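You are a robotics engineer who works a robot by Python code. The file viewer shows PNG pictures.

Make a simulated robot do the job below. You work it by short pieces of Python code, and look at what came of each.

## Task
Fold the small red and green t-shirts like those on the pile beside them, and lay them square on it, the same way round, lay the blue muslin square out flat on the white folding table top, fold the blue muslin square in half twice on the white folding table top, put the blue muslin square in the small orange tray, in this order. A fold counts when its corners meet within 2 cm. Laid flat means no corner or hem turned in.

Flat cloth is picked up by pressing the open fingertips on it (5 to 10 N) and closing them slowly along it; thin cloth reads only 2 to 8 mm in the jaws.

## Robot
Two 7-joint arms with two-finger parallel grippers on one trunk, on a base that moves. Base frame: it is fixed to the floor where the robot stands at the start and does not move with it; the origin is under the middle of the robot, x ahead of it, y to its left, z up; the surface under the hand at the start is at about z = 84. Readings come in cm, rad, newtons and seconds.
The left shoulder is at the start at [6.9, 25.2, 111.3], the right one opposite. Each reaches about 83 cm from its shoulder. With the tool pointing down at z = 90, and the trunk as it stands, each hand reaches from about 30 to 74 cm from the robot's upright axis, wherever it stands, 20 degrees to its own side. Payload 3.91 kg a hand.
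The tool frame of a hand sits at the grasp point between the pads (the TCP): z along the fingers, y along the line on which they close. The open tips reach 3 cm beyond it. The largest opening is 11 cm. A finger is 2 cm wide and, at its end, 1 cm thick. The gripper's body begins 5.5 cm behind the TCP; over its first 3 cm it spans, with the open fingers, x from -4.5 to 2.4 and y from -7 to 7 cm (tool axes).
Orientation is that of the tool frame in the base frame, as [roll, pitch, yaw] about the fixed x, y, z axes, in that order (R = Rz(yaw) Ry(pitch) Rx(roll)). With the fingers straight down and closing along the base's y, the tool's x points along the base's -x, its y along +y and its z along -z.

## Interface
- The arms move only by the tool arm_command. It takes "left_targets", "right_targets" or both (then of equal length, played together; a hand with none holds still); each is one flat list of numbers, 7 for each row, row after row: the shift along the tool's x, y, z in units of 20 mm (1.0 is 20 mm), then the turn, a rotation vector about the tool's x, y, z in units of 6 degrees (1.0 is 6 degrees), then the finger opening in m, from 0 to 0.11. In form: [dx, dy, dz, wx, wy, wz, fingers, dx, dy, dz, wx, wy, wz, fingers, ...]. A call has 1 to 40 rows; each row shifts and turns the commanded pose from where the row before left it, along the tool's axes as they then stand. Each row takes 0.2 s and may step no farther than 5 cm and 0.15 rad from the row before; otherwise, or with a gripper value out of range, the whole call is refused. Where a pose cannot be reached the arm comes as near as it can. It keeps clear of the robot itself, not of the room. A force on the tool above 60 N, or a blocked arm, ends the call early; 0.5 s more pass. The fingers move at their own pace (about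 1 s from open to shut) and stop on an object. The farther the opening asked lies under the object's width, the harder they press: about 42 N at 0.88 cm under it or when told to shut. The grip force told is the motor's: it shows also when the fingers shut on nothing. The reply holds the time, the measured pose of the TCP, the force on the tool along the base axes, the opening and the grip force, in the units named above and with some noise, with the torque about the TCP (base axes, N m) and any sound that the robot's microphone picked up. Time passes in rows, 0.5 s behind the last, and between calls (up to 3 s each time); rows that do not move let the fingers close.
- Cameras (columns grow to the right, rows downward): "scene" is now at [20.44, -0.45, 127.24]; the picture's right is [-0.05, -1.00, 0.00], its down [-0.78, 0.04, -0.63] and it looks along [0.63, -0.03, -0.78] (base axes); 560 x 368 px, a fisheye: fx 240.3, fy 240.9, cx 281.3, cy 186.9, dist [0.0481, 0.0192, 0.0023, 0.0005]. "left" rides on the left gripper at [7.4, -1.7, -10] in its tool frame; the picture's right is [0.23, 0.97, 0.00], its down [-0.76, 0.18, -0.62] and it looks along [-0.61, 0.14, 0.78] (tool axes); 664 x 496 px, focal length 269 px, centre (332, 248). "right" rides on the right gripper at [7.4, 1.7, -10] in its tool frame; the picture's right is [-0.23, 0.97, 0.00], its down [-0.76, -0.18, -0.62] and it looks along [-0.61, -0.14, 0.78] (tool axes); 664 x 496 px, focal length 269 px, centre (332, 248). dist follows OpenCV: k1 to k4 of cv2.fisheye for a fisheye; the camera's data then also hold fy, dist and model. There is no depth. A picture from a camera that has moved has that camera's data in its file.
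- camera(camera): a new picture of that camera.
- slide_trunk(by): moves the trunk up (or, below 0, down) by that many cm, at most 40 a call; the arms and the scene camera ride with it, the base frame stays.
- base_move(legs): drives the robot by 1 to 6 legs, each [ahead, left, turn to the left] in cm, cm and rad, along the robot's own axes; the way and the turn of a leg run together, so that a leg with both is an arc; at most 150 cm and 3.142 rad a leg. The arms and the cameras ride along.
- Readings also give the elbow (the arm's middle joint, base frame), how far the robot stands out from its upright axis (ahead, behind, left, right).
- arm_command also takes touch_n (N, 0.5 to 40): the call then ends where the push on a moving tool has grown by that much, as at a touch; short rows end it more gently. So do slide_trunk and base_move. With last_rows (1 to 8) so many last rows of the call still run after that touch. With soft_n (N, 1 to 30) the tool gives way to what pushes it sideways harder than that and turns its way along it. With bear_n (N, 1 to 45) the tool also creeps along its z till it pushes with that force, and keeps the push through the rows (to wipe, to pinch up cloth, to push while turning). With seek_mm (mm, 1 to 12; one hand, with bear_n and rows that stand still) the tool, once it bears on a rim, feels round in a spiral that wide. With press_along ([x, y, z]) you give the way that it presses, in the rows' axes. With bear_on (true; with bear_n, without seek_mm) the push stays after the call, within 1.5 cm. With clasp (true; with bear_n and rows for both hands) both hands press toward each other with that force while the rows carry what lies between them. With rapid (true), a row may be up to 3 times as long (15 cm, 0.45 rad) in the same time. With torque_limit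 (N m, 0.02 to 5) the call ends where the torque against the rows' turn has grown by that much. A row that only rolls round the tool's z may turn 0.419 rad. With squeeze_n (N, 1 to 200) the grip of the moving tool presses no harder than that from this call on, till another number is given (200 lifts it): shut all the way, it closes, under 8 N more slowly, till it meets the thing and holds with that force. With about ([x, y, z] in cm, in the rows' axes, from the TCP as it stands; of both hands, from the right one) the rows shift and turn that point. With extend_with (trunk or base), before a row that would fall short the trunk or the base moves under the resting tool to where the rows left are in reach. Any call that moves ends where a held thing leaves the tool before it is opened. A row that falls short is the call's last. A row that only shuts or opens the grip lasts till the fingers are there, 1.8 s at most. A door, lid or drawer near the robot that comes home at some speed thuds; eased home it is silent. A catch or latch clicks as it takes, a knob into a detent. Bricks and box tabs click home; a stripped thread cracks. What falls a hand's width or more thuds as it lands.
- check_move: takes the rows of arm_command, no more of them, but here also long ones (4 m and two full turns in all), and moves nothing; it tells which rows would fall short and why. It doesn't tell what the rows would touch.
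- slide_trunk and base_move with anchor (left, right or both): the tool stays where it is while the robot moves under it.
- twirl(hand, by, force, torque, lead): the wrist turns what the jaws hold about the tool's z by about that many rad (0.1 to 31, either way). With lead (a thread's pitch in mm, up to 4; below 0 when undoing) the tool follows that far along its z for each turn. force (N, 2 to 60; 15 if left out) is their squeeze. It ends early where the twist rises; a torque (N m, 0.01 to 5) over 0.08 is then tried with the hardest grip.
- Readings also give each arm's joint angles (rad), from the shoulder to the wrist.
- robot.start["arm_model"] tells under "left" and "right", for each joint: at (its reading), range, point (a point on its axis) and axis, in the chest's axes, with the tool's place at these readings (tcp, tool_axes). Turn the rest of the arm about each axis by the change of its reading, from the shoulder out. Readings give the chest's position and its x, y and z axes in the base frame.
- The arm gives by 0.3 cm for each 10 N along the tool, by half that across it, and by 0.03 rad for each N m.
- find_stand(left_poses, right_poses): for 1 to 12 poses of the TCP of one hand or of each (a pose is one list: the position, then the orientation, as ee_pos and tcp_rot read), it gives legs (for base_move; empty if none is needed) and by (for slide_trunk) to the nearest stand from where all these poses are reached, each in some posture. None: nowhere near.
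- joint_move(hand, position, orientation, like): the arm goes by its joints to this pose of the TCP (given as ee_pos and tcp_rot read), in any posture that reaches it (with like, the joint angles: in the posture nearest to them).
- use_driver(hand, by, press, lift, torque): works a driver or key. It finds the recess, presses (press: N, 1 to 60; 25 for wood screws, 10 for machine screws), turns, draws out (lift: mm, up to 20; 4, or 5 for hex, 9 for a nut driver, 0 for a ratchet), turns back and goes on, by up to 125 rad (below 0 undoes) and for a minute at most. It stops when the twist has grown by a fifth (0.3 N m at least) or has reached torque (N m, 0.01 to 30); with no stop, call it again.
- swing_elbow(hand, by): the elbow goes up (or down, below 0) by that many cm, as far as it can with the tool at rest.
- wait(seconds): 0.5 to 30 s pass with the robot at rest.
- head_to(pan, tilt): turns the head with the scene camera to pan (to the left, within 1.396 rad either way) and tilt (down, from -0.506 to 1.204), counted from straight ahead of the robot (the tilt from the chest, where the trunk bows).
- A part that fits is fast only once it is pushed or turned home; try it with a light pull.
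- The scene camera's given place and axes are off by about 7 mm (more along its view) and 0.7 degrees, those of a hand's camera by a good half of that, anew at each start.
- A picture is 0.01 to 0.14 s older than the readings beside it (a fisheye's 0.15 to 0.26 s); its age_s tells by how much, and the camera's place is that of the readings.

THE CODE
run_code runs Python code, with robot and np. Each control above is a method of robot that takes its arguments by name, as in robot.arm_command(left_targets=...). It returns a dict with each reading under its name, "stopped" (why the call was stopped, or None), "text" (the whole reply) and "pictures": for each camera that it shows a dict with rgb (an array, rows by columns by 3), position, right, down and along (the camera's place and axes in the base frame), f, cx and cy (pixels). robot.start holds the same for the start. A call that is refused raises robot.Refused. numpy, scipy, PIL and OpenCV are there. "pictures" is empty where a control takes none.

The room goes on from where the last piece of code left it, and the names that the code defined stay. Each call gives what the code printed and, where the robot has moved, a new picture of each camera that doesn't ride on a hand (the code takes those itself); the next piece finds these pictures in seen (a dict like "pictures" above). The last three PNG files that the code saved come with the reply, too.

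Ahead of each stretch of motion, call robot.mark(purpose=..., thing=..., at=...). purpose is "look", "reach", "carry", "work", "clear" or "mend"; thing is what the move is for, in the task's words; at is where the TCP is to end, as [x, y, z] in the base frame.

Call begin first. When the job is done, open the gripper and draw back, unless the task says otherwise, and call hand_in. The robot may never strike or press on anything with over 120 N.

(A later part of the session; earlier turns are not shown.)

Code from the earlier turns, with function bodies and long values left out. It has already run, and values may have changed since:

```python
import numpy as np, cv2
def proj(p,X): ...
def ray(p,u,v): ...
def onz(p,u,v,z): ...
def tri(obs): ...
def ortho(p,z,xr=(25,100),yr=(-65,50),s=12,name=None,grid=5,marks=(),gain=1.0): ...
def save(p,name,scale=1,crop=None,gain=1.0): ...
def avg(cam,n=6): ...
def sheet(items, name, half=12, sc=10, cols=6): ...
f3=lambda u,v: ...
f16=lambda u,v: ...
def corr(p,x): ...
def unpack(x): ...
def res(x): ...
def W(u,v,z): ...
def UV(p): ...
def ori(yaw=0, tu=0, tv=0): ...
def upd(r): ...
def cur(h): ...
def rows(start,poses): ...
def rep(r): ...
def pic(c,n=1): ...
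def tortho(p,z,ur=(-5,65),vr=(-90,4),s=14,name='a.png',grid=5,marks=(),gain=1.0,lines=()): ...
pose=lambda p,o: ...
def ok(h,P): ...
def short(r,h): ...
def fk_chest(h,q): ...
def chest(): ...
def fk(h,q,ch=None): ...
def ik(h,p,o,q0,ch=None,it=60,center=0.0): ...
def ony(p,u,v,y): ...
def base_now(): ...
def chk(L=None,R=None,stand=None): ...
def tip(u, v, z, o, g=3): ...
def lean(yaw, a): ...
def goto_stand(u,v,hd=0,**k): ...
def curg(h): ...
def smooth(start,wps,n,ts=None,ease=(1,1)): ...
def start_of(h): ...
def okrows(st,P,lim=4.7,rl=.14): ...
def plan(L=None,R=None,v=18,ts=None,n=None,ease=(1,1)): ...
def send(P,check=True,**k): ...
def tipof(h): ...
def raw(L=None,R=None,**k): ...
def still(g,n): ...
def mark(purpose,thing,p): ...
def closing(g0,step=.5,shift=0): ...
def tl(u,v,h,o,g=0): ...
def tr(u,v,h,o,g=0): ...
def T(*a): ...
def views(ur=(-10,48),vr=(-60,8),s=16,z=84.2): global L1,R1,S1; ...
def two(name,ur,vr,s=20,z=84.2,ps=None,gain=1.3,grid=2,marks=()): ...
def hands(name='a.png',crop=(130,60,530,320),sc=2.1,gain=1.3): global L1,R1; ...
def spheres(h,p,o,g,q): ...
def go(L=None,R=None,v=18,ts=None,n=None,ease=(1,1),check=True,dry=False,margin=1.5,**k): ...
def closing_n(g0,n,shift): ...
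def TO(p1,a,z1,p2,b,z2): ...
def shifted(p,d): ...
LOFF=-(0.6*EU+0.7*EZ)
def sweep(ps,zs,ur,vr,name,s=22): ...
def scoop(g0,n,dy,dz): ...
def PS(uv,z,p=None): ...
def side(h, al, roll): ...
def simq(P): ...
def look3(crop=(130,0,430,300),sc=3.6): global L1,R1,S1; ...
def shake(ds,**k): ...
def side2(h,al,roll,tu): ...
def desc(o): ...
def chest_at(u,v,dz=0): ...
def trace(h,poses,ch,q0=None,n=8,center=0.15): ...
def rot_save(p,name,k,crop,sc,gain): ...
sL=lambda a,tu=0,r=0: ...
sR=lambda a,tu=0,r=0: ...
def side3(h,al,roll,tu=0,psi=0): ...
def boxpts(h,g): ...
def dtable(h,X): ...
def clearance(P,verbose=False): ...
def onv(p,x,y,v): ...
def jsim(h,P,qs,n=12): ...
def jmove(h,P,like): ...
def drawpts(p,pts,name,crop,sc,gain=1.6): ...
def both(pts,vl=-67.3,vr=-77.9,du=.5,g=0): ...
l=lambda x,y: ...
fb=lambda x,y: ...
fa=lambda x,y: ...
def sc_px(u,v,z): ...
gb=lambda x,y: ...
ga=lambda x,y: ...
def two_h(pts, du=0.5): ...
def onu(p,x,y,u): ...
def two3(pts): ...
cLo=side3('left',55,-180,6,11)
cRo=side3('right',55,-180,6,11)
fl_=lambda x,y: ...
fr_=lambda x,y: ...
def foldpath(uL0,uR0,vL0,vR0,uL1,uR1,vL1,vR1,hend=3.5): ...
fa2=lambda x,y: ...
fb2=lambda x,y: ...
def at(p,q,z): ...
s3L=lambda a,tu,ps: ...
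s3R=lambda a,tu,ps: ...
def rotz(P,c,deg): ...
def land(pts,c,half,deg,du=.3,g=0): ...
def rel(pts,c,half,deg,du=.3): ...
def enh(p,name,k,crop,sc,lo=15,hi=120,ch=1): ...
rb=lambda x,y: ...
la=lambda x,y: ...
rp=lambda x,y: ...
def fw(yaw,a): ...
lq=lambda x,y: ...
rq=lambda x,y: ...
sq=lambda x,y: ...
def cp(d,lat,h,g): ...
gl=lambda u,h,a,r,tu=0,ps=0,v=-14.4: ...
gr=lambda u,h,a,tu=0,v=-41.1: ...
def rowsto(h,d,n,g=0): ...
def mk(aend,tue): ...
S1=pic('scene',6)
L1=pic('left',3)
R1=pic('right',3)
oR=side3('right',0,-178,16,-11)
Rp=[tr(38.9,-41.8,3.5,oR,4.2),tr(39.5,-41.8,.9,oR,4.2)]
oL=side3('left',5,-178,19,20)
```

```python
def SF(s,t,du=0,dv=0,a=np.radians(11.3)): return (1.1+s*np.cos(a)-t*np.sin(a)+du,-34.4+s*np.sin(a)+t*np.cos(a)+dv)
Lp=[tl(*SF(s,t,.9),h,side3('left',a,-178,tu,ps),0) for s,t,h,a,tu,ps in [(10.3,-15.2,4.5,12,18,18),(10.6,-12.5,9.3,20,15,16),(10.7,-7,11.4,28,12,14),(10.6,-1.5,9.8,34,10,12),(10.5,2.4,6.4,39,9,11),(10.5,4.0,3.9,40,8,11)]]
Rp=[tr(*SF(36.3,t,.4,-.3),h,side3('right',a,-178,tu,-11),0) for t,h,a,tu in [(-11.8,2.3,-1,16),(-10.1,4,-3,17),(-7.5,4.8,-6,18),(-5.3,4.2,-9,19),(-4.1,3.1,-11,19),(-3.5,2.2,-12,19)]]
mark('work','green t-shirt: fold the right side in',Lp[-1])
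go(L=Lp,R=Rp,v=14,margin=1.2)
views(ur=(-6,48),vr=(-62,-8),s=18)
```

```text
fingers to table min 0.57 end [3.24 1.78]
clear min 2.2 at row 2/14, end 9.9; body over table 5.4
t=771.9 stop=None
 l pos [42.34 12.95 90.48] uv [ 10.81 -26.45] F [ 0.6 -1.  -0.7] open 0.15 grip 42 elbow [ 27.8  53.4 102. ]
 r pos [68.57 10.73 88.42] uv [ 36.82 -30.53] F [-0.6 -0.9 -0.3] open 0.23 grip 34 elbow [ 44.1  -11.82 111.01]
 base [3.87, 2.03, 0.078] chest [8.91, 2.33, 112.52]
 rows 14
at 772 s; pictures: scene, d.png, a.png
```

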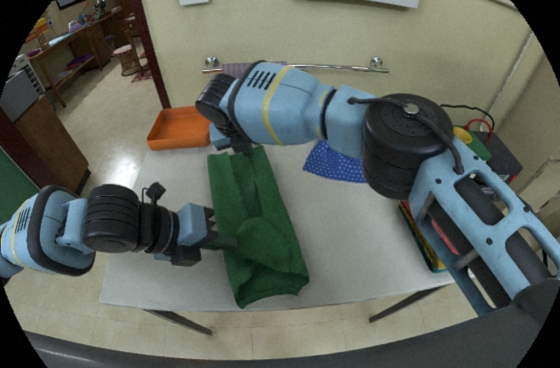

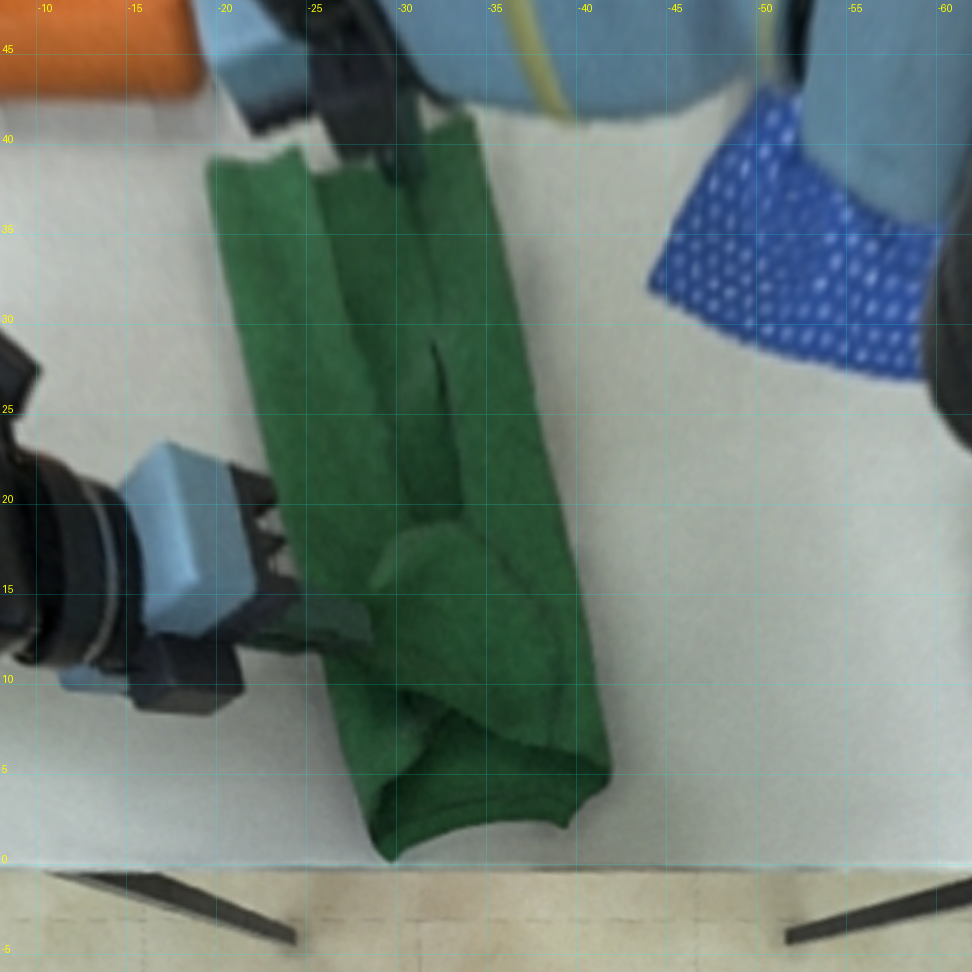

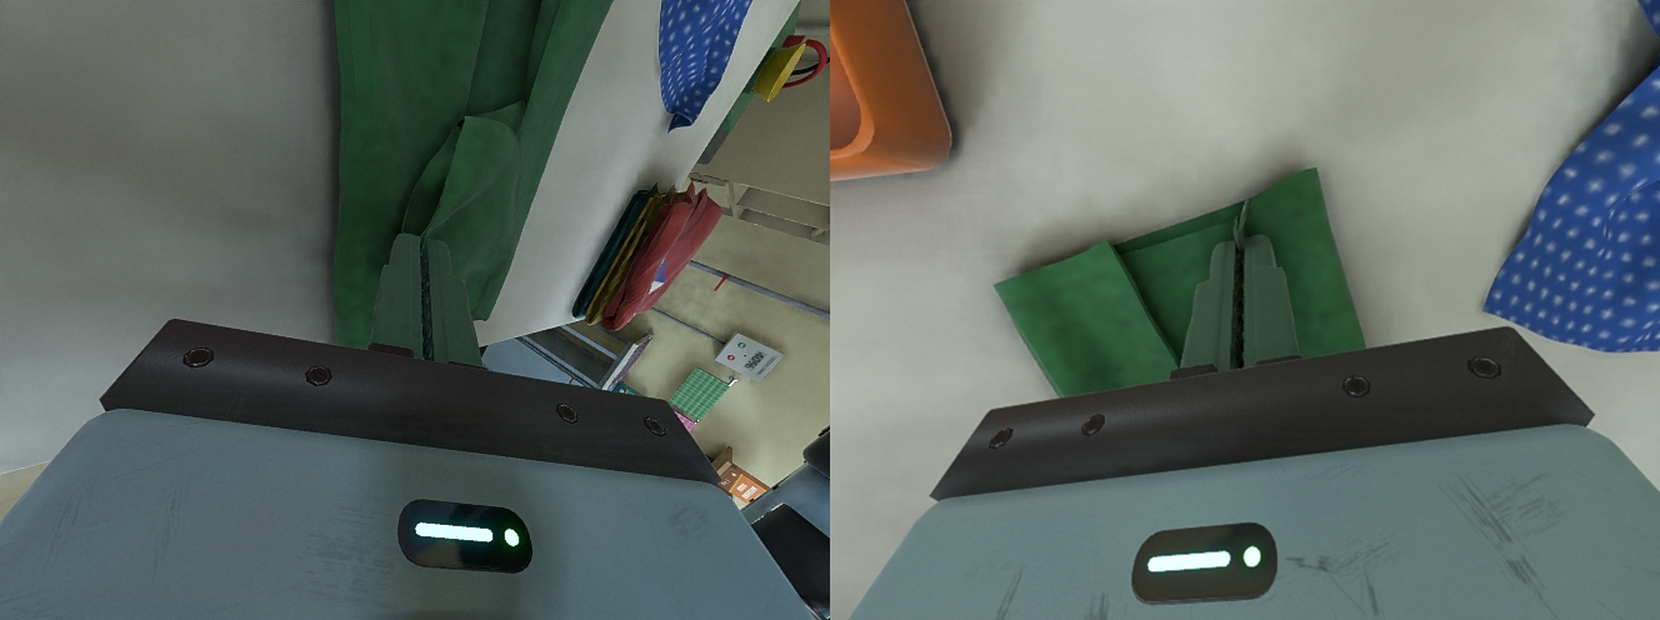

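```python
oLe=side3('left',42,-178,8,11)
Rr=lambda t,h,a,tu,g,s=36.3:tr(*SF(s,t,.4,-.3),h,side3('right',a,-178,tu,-11),g)
mark('work','green t-shirt: lay the right side down',tl(*SF(10.5,5.4,.9),2.5,oLe,0))
go(L=[tl(*SF(10.5,5.4,.9),2.5,oLe,0)],R=[Rr(-3.2,1.7,-12,19,0)],n=3)
Lp=[tl(*SF(10.5,5.2,.9),2.85,oLe,1.1),tl(*SF(10.5,5.2,.9),3.1,oLe,2),tl(*SF(10.5,7.3,.9),3.4,oLe,2),tl(*SF(10.3,9,.9),4.8,side3('left',39,-178,6,10),1.6),tl(*SF(9.8,9.5,.9),6.2,side3('left',36,-178,4,10),1),tl(*SF(9,8.6,.9),6.6,side3('left',33,-178,2,10),0),tl(*SF(8.5,8,.9),6.6,side3('left',32,-178,0,10),0)]
Rp=[Rr(-2.7,1.75,-10,19,1.2),Rr(-2.1,1.8,-7,19,2.2),Rr(-.4,2.1,-1,18,2.4),Rr(0,5,4,17,2.4,35),tr(33,-32,9,sR(12,13,-178),1.6),tr(28,-39,10,sR(22,7,-178),.6),tr(24,-45,9,sR(30,2,-178),0)]
mark('clear','green t-shirt: let go of the right side',Lp[-1])
go(L=Lp,R=Rp,n=15,margin=1.2)
mark('reach','green t-shirt: shoulders',tl(7.5,-29,1,sL(32,0,-178),0))
goto_stand(-36.6,-28.3,anchor='left')
print(tipof('left'),tipof('right'))
views(ur=(-6,48),vr=(-56,-2),s=18)
```

```text
fingers to table min 1.28 end [1.82 1.28]
clear min 10.4 at row 1/3, end 11.4; body over table 3.7
t=772.9 stop=None
 l pos [42.11 14.18 89.18] uv [ 10.67 -25.21] F [ 0.6 -1.3 -0.3] open 0.15 grip 42 elbow [ 25.7   54.6  101.79]
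 r pos [68.42 10.87 88.31] uv [ 36.68 -30.38] F [-0.6 -0.8 -0.5] open 0.23 grip 33 elbow [ 44.1  -11.82 111.01]
 base [3.87, 2.03, 0.078] chest [8.92, 2.31, 112.52]
 rows 3
fingers to table min 1.28 end [6.15 8.58]
clear min 11.4 at row 1/15, end 20.7; body over table 3.9
t=776.5 stop=None
 l pos [39.8  15.91 93.65] uv [  8.49 -23.32] F [ 0.6 -0.6 -0.4] open 0.00 grip 31 elbow [ 27.49  54.49 105.31]
 r pos [56.77 -6.08 95.33] uv [ 23.85 -46.46] F [-0.1 -0.8 -0.3] open 0.00 grip 32 elbow [ 40.1  -41.49 110.5 ]
 base [3.87, 2.03, 0.078] chest [8.93, 2.32, 112.48]
 rows 15
t=779.3 stop=None
 l pos [39.63 15.87 93.65] uv [  8.31 -23.35] F [ 0.5 -0.7 -0.5] open 0.00 grip 31 elbow [ 25.6   53.81 104.69]
 r pos [48.01 -0.71 95.3 ] uv [ 15.5  -40.48] F [-0.1 -0.9 -0.6] open 0.00 grip 33 elbow [ 31.2  -35.99 110.5 ]
 base [-4.81, 7.33, 0.07] chest [0.17, 7.94, 112.48]
stand [-36.62 -28.71] -0.05929543408423751
[  8.59 -24.91  91.1 ] [ 15.59 -38.98  92.71]
at 779 s; pictures: scene, d.png, a.png
```

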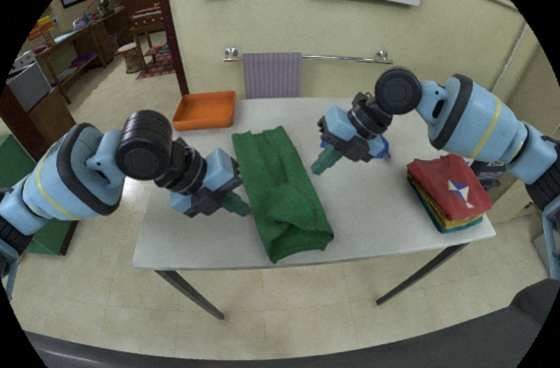

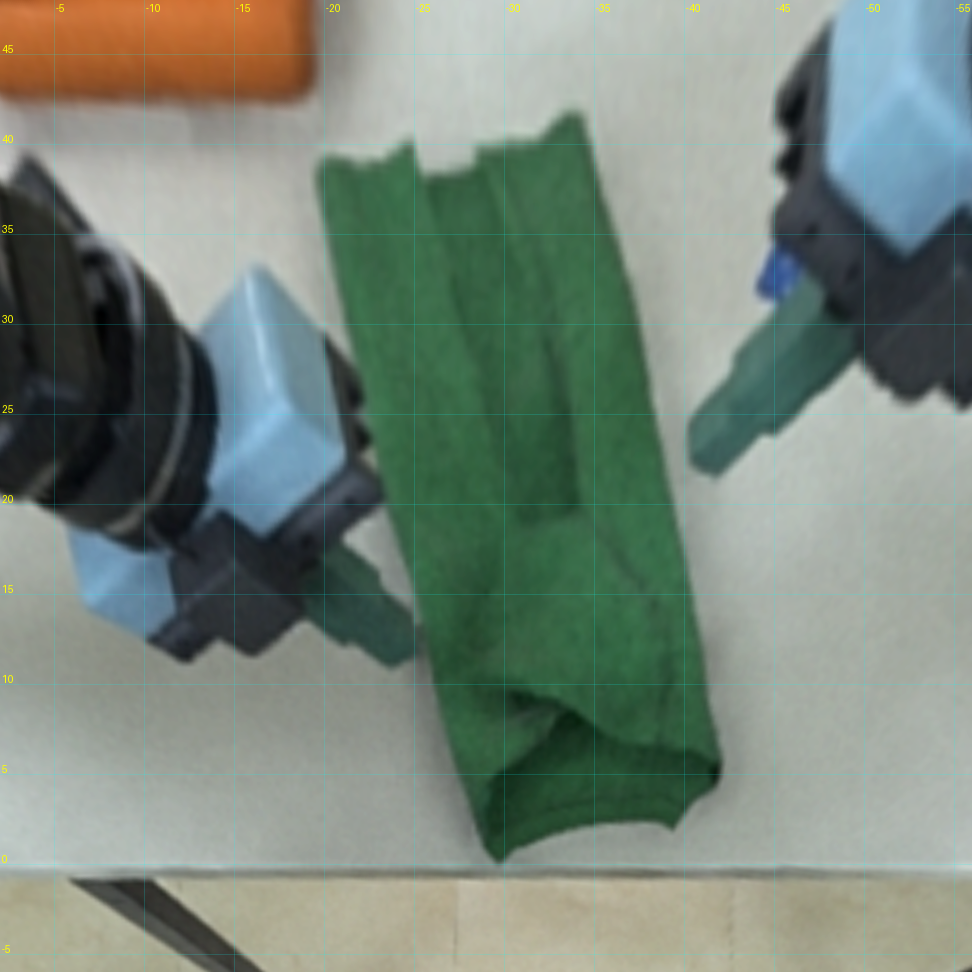

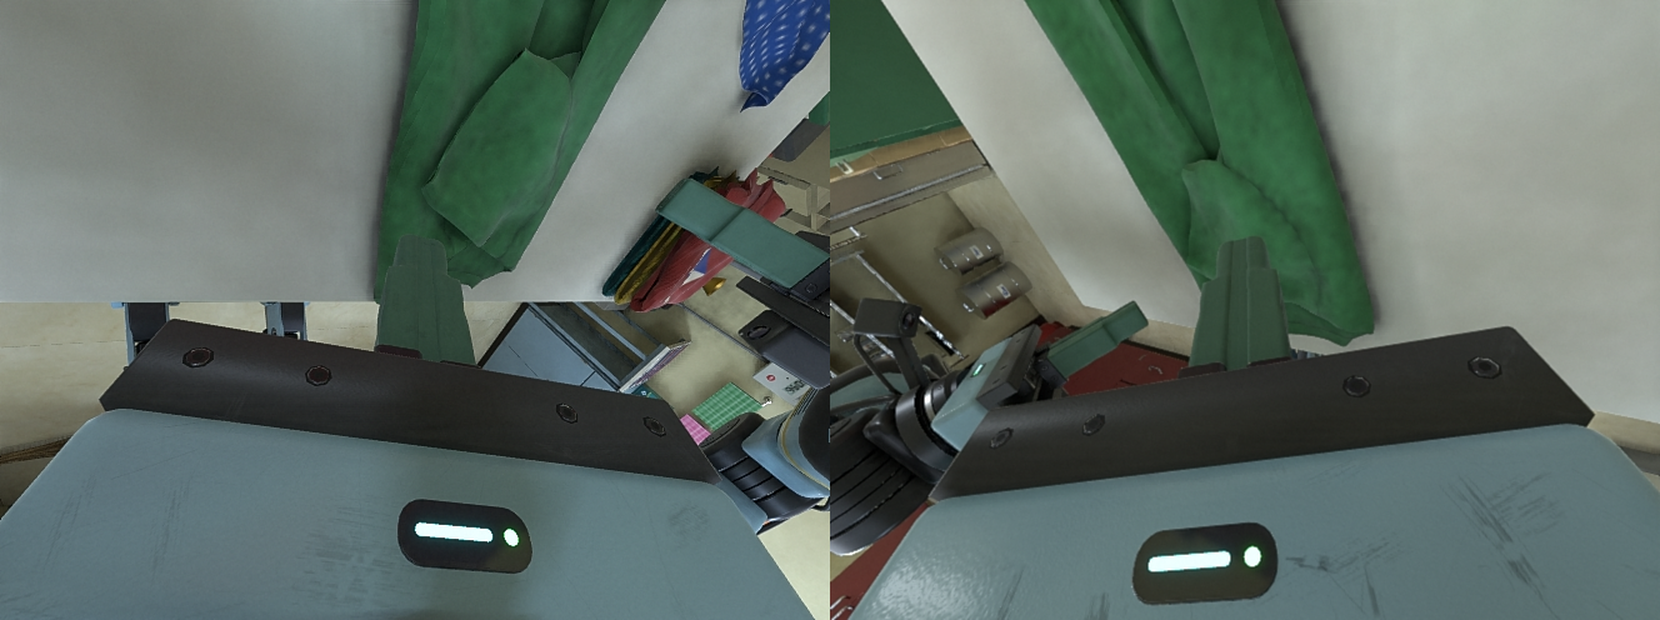

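```python
def FR(s,t,f,du=0,dv=0):
    a=np.radians(11.3*(1-f));ou=1.1+f*(-5.0-1.1);ov=-34.4+f*(-28.2+34.4)
    return (ou+s*np.cos(a)-t*np.sin(a)+du,ov+s*np.sin(a)+t*np.cos(a)+dv)
oLf=lambda f:side3('left',32,-178,0,11.3*(1-f));oRf=lambda f:side3('right',32,-178,0,-11.3*(1-f))
mark('reach','green t-shirt: shoulders',tl(*FR(6.2,3,0,.9),1.2,oLf(0),0))
go(L=[tl(*FR(6.6,4.0,0,.9),5,oLf(0),0),tl(*FR(6.2,3.2,0,.9),1.45,oLf(0),0)],R=[tr(*FR(7.5,-4.8,0,.4,-.3),6,oRf(0),0),tr(*FR(6.2,-4.5,0,.4,-.3),1.45,oRf(0),0)],v=12,margin=1.0)
raw(L=still(0,5),R=still(0,5),bear_n=2.5)
print(tipof('left'),tipof('right'))
views(ur=(-10,48),vr=(-56,-2),s=17)
```

```text
fingers to table min 1.00 end [1. 1.]
clear min 5.2 at row 6/6, end 5.2; body over table 5.0
t=780.8 stop=None
 l pos [38.78 10.65 88.57] uv [  7.1 -28.5] F [ 0.4 -0.8 -0.3] open 0.00 grip 32 elbow [ 27.39  49.81 101.51]
 r pos [41.1  -0.11 87.83] uv [  8.65 -39.39] F [-0.3 -0.8 -0.3] open 0.00 grip 33 elbow [ 29.78 -37.19 106.39]
 base [-4.82, 7.34, 0.07] chest [0.13, 7.98, 112.43]
 rows 6
t=782.2 stop=None
 l pos [38.86 10.43 88.  ] uv [  7.16 -28.72] F [ 0.5 -0.5  0. ] open 0.00 grip 31 elbow [ 27.39  49.6  101.19]
 r pos [41.14  0.13 87.44] uv [  8.7  -39.16] F [-0.1 -1.2  0.1] open 0.00 grip 33 elbow [ 29.89 -37.   106.21]
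 base [-4.83, 7.34, 0.07] chest [0.13, 7.98, 112.43]
 tips [  7.47 -30.28  85.46] [  8.39 -37.6   84.9 ]
[  7.47 -30.28  85.46] [  8.39 -37.6   84.9 ]
at 782 s; pictures: scene, d.png, a.png
```

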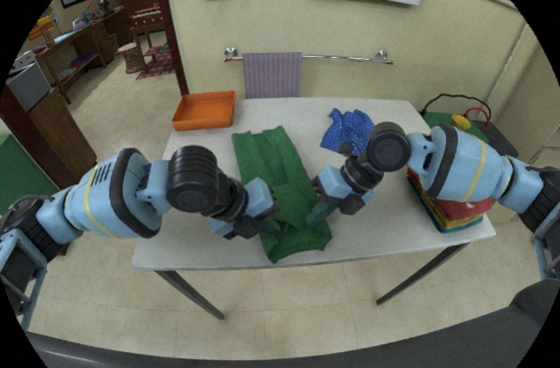

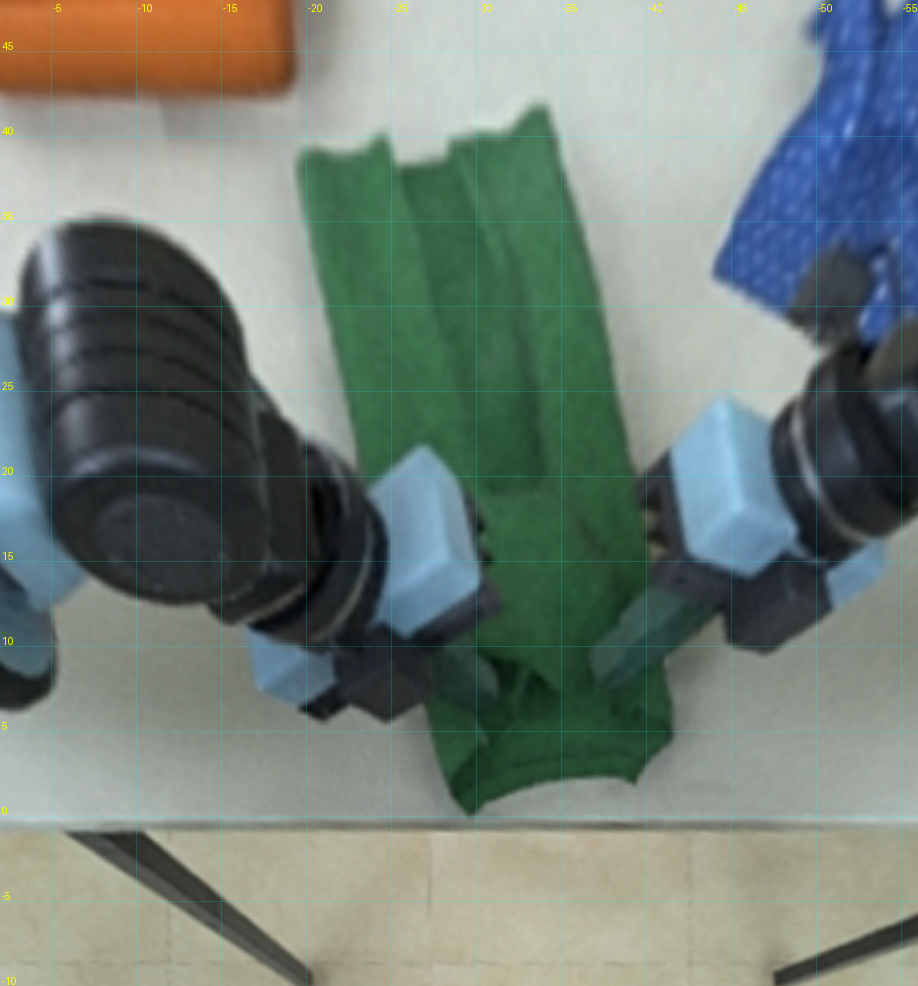

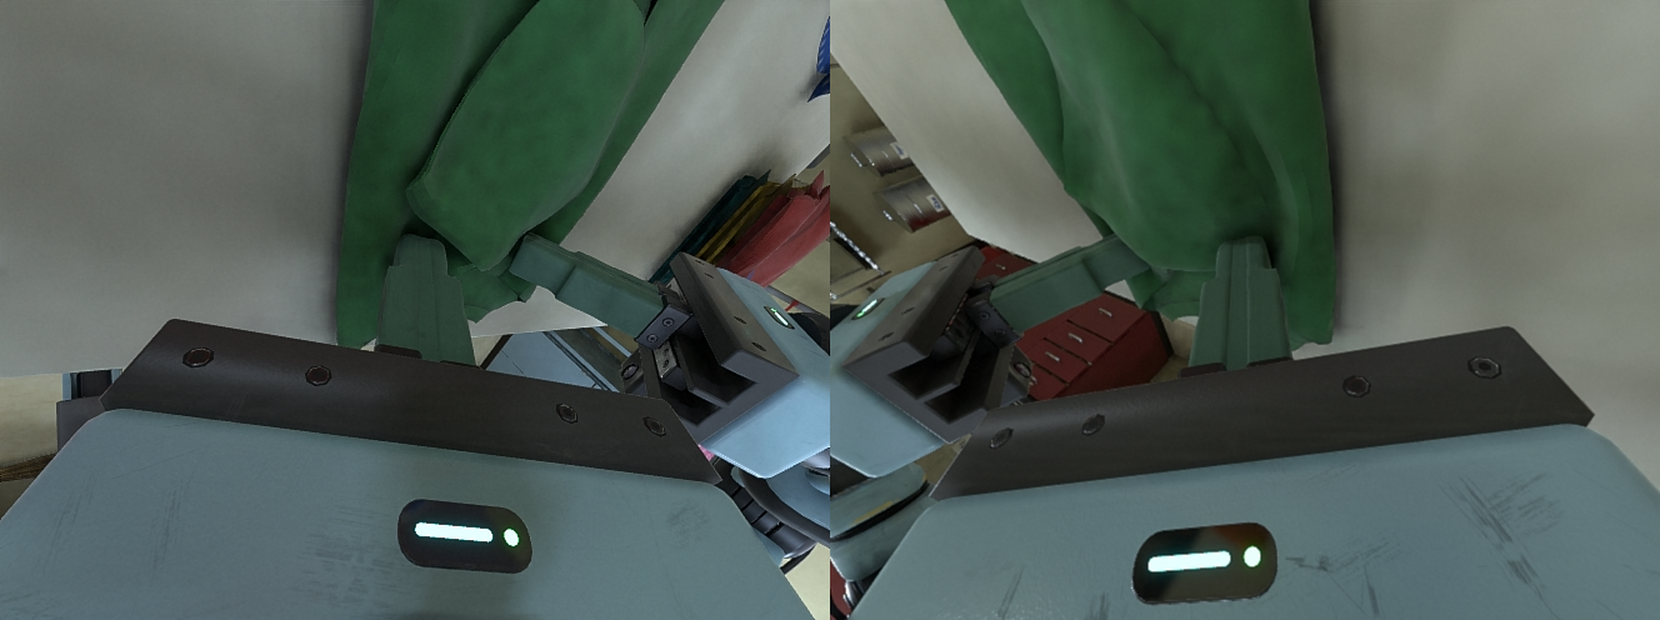

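```python
mark('work','green t-shirt: slide the shoulders over the table edge',tl(*FR(6.2,5.2,1,.9),.9,oLf(1),0))
Lp=[tl(*FR(6.2,t,f,.9),h,oLf(f),0) for t,f,h in [(3.1,0,.92),(4.2,0,.92),(5.2,.02,.9),(5.2,.25,.88),(5.2,.5,.88),(5.2,.75,.88),(5.2,1,.88)]]
Rp=[tr(*FR(6.2,-4.3,f,.4,-.3),h,oRf(f),0) for f,h in [(0,.8),(0,.78),(.02,.8),(.25,.86),(.5,.88),(.75,.88),(1,.88)]]
go(L=Lp,R=Rp,n=14,margin=1.0)
print(tipof('left'),tipof('right'))
views(ur=(-10,48),vr=(-56,-2),s=17)
```

```text
fingers to table min 0.35 end [0.43 0.43]
clear min 4.9 at row 1/14, end 7.1; body over table 4.4
t=785.5 stop=None
 l pos [33.24 17.34 87.95] uv [  2.04 -21.43] F [ 0.7 -1.   0.3] open 0.00 grip 31 elbow [ 22.1   56.38 101.97]
 r pos [33.64  4.36 87.25] uv [  1.52 -34.4 ] F [ 0.7 -0.7  2.6] open 0.00 grip 33 elbow [ 30.39 -36.21 105.8 ]
 base [-4.83, 7.34, 0.07] chest [0.1, 7.95, 112.59]
 rows 14
[  2.05 -23.03  85.41] [  1.53 -32.81  84.71]
at 785 s; pictures: scene, d.png, a.png
```

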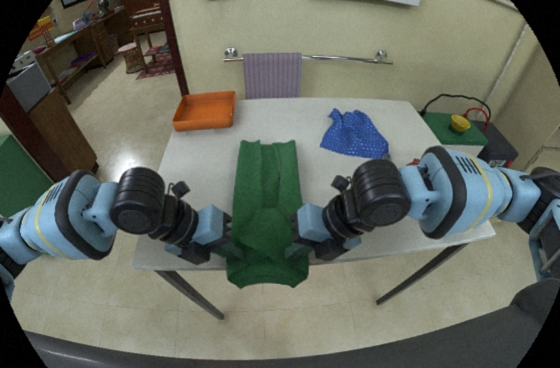

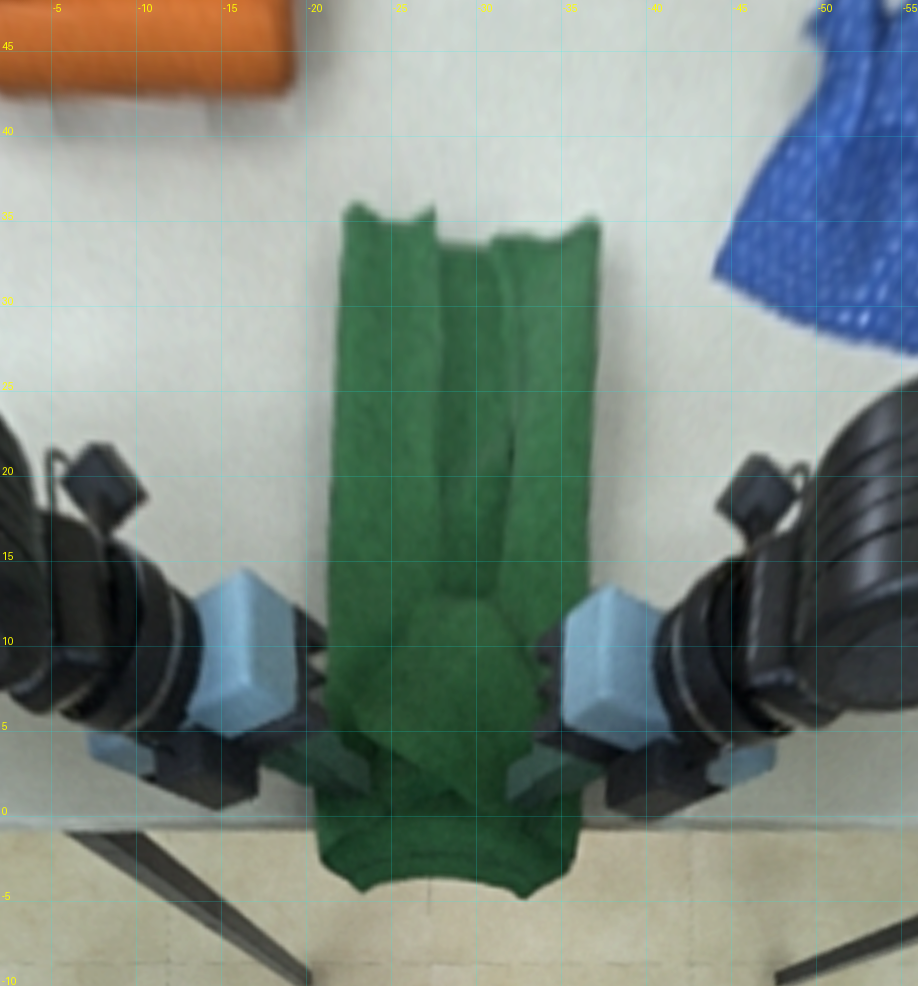

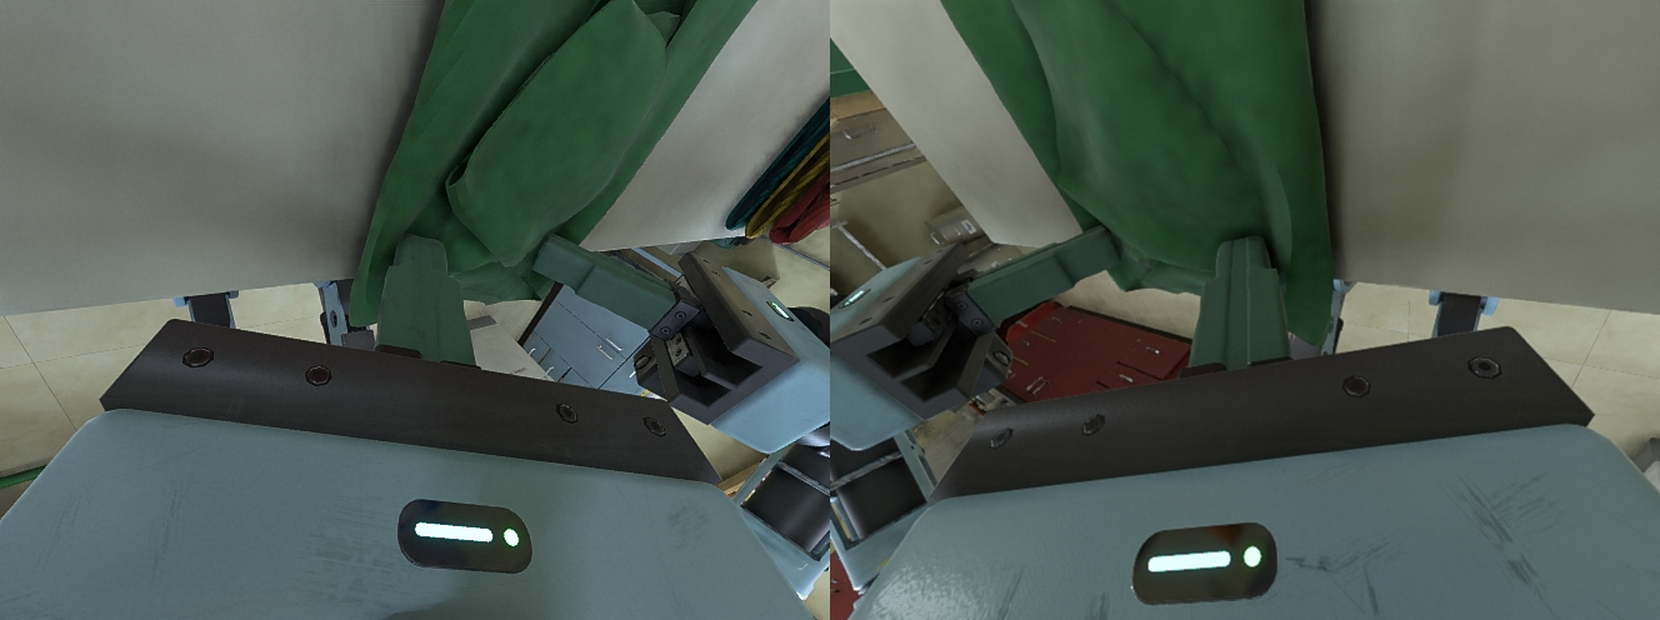

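```python
go(L=[tl(1.3,-23.0,.88,oLf(1),0)],R=[tr(1.05,-32.8,.9,oRf(1),0)],n=2,margin=1.0)
Lp=[tl(1.4,-22.4,3.0,side3('left',36,-178,1,2),.8),tl(.6,-20,5.3,side3('left',46,-179,4,7),4.2),tl(-1.3,-17.4,3.6,cLo,6.6),tl(-1.5,-17.4,-.2,cLo,6.6)]
Rp=[tr(1.1,-33.4,3.0,side3('right',36,-178,1,2),.8),tr(.4,-36.4,5.3,side3('right',46,-179,4,7),4.2),tr(-1.5,-39.4,3.6,cRo,6.6),tr(-1.7,-39.4,-.2,cRo,6.6)]
mark('reach','green t-shirt: shoulder corners',tl(-1.5,-23,.3,cLo,0))
go(L=Lp,R=Rp,n=11,margin=.2)
views(ur=(-10,48),vr=(-56,-2),s=17)
```

```text
fingers to table min 0.43 end [0.43 0.45]
clear min 7.1 at row 1/2, end 7.1; body over table 4.4
t=786.2 stop=None
 l pos [32.54 17.31 87.95] uv [  1.34 -21.41] F [ 0.8 -1.1  0. ] open 0.00 grip 31 elbow [ 22.09  56.5  102.01]
 r pos [33.16  4.35 87.26] uv [  1.04 -34.38] F [ 0.4 -0.4  2.5] open 0.00 grip 33 elbow [ 30.3 -36.3 105.7]
 base [-4.83, 7.34, 0.07] chest [0.09, 7.96, 112.59]
 rows 2
fingers to table min 0.63 end [0.91 0.76]
clear min 7.2 at row 1/11, end 16.4; body over table 1.3
t=788.9 stop=None
 l pos [28.61 23.41 85.94] uv [ -2.14 -15.05] F [ 0.7 -0.8 -0.6] open 6.55 grip 0 elbow [  8.2   64.3  102.51]
 r pos [30.31 -3.25 85.29] uv [ -2.34 -41.76] F [-0.3 -0.8 -0.5] open 6.55 grip 0 elbow [ 17.5  -46.61 104.29]
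 base [-4.83, 7.34, 0.07] chest [0.11, 7.95, 112.59]
 rows 11
at 789 s; pictures: scene, d.png, a.png
```

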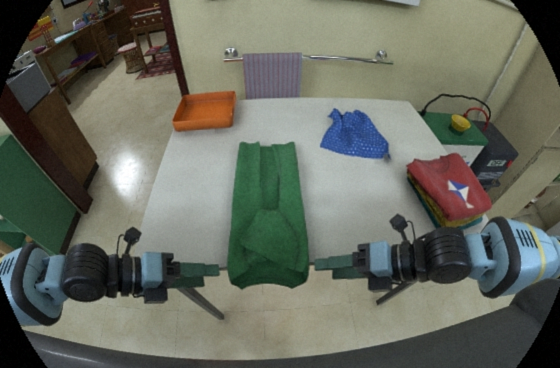

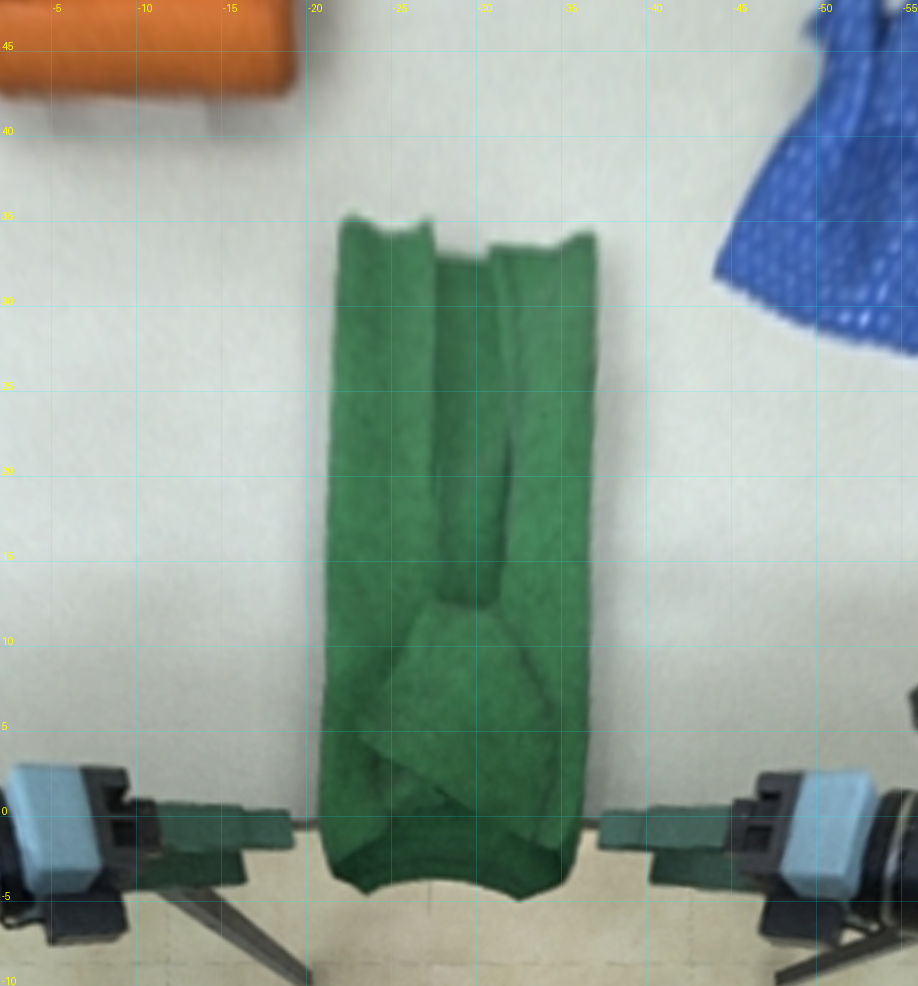

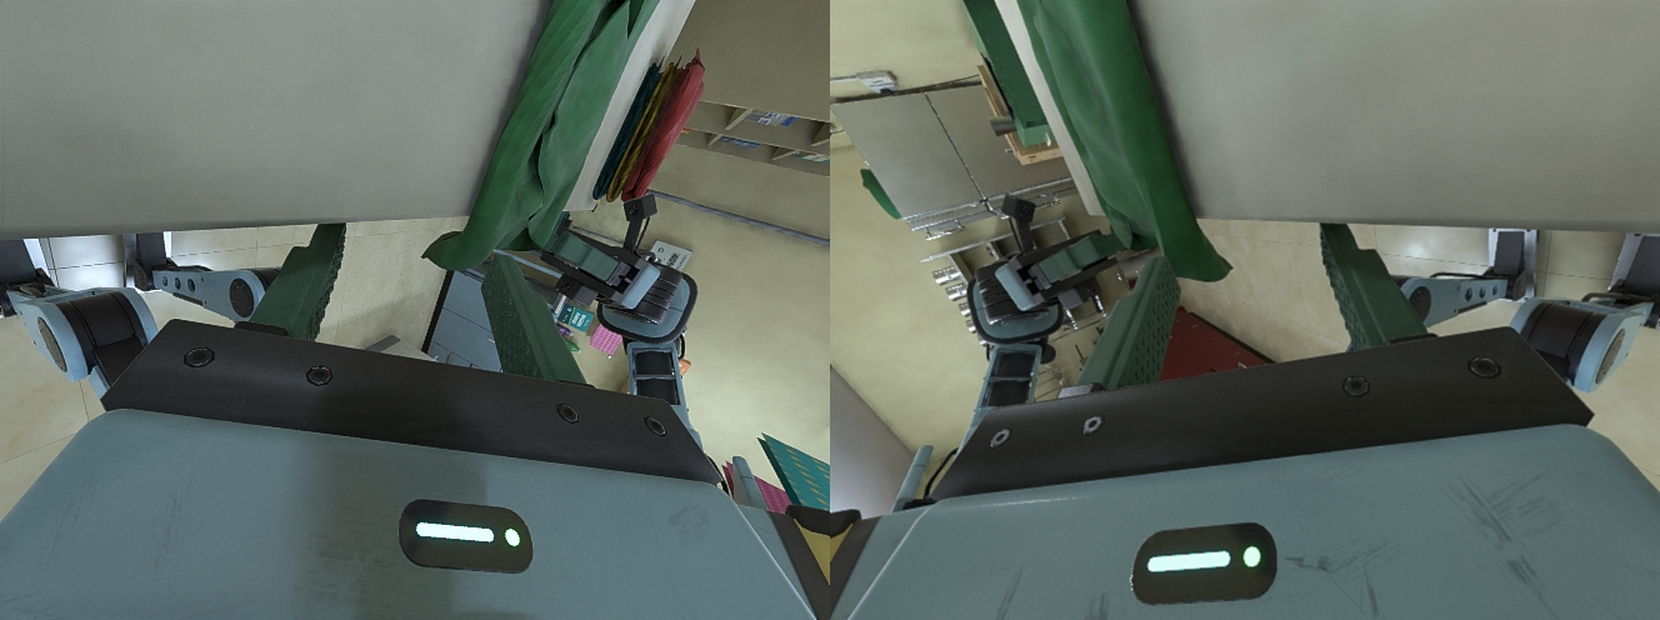

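```python
enh(L1,'a.png',0,(220,100,480,290),5,lo=15,hi=130);enh(R1,'b.png',0,(190,100,450,290),5,lo=15,hi=130)
print('L HSP',onv(L1,338,205,-23.5),'L corner',onv(L1,360,217,-21.4),'L edge at table edge',onv(L1,376,172,-20.8),onv(L1,392,195,-21.5))
print('R HSP',onv(R1,321,214,-32.9),'R corner',onv(R1,308,225,-35.6),'R edge',onv(R1,293,175,-36.6),onv(R1,275,220,-35.5))
enh(S1,'d.png',0,(190,195,350,300),7,lo=25,hi=135)
```

```text
L HSP [ -3.43 -23.5   -2.15] L corner [ -2.9  -21.4    0.82] L edge at table edge [  0.36 -20.8    1.13] [ -0.72 -21.5    2.39]
R HSP [ -3.86 -32.9   -2.76] R corner [ -3.27 -35.6   -0.25] R edge [  0.39 -36.6    0.09] [ -2.04 -35.5    1.8 ]
at 789 s; pictures: a.png, b.png, d.png
```

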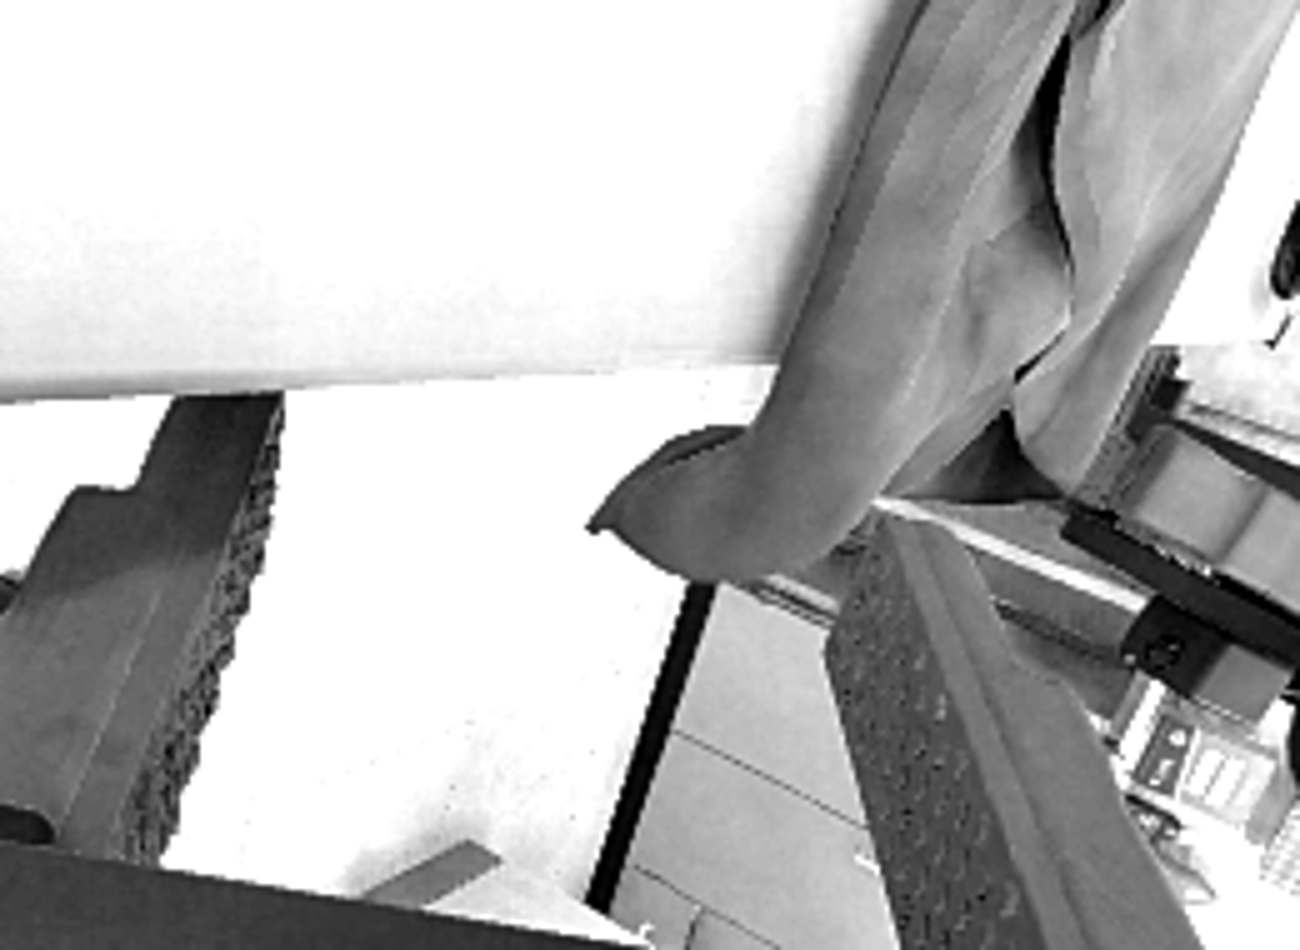

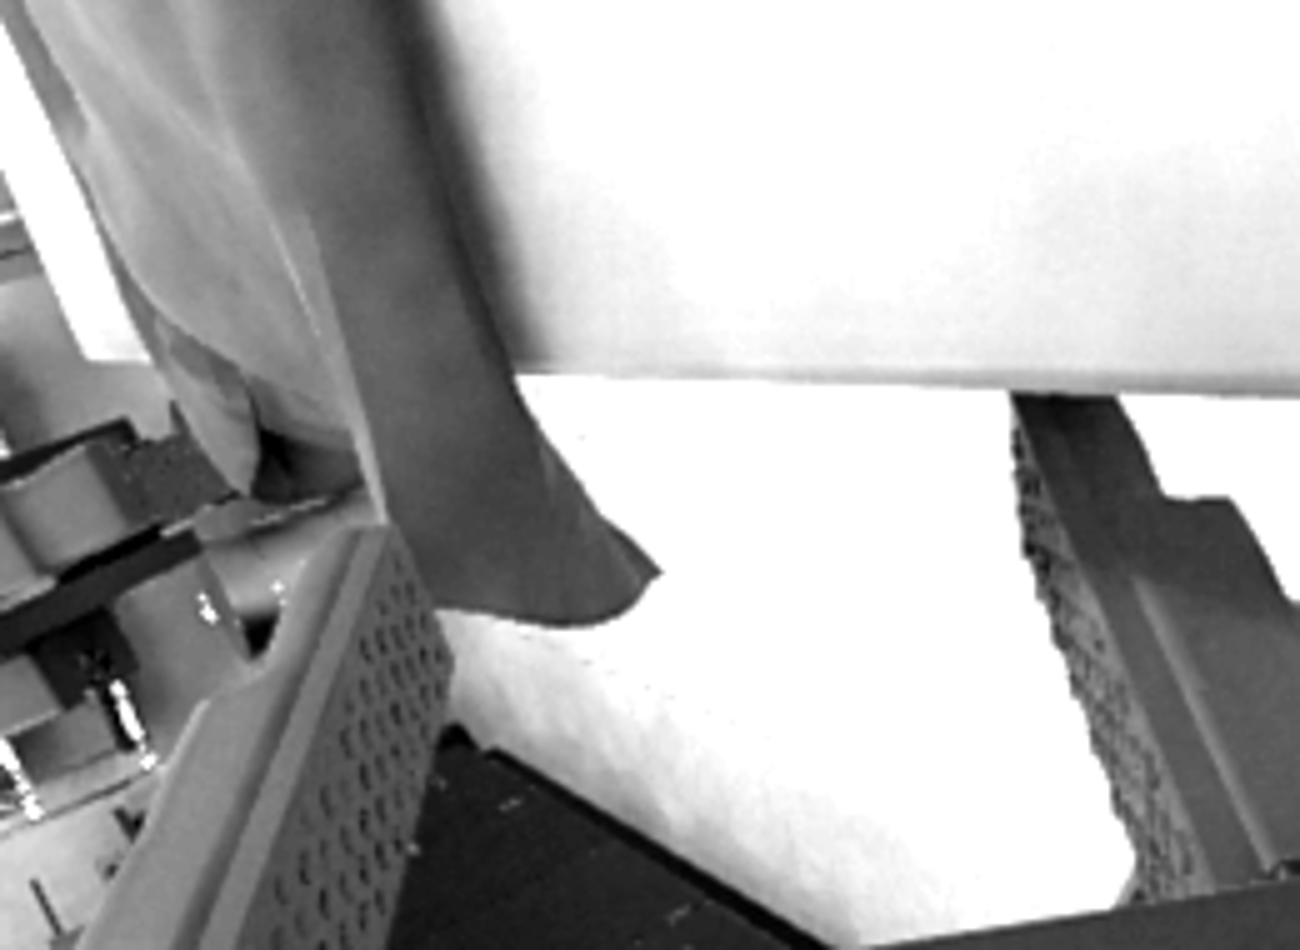

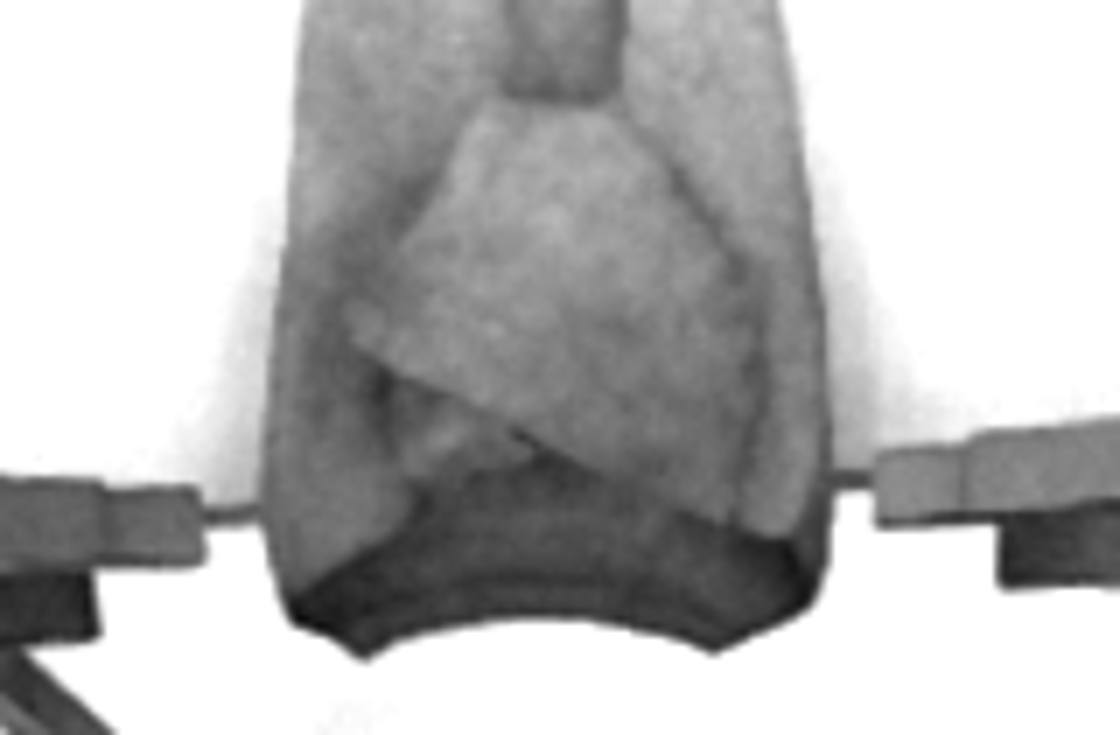

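```python
mark('reach','green t-shirt: shoulder corners',tl(-1.4,-23.5,.4,cLo,0))
go(L=[tl(-1.45,-23.4,-.2,cLo,6.6)],R=[tr(-1.65,-33.7,-.2,cRo,6.6)],n=4,margin=.2)
go(L=[tl(-1.4,-23.5,.1,cLo,3.3),tl(-1.35,-23.5,.4,cLo,0)],R=[tr(-1.6,-33.6,.1,cRo,3.3),tr(-1.55,-33.6,.4,cRo,0)],n=7,margin=.2)
views(ur=(-10,48),vr=(-56,-2),s=17)
enh(S1,'b.png',0,(190,130,350,300),6,lo=25,hi=135)
```

```text
fingers to table min 0.71 end [0.86 0.71]
clear min 4.7 at row 4/4, end 4.7; body over table 1.3
t=790.1 stop=None
 l pos [29.11 17.45 86.11] uv [ -2.07 -21.03] F [ 0.5 -1.  -0.7] open 6.55 grip 0 elbow [12.69 61.01 98.  ]
 r pos [29.91  2.38 85.33] uv [ -2.34 -36.12] F [-0.4 -1.  -0.6] open 6.55 grip 0 elbow [ 21.49 -43.   100.39]
 base [-4.83, 7.34, 0.07] chest [0.11, 7.95, 112.56]
 rows 4
fingers to table min 0.55 end [0.7  0.55]
clear min 4.9 at row 1/7, end 8.3; body over table 1.2
t=792.3 stop=None
 l pos [29.12 17.37 86.63] uv [ -2.06 -21.11] F [ 0.5 -1.1 -0.6] open 0.38 grip 37 elbow [13.01 60.91 97.97]
 r pos [30.01  2.53 85.98] uv [ -2.23 -35.97] F [-0.4 -0.4  0.9] open 0.35 grip 42 elbow [ 21.71 -43.   100.7 ]
 base [-4.83, 7.34, 0.07] chest [0.11, 7.96, 112.56]
 rows 7
at 792 s; pictures: scene, d.png, a.png, b.png
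```

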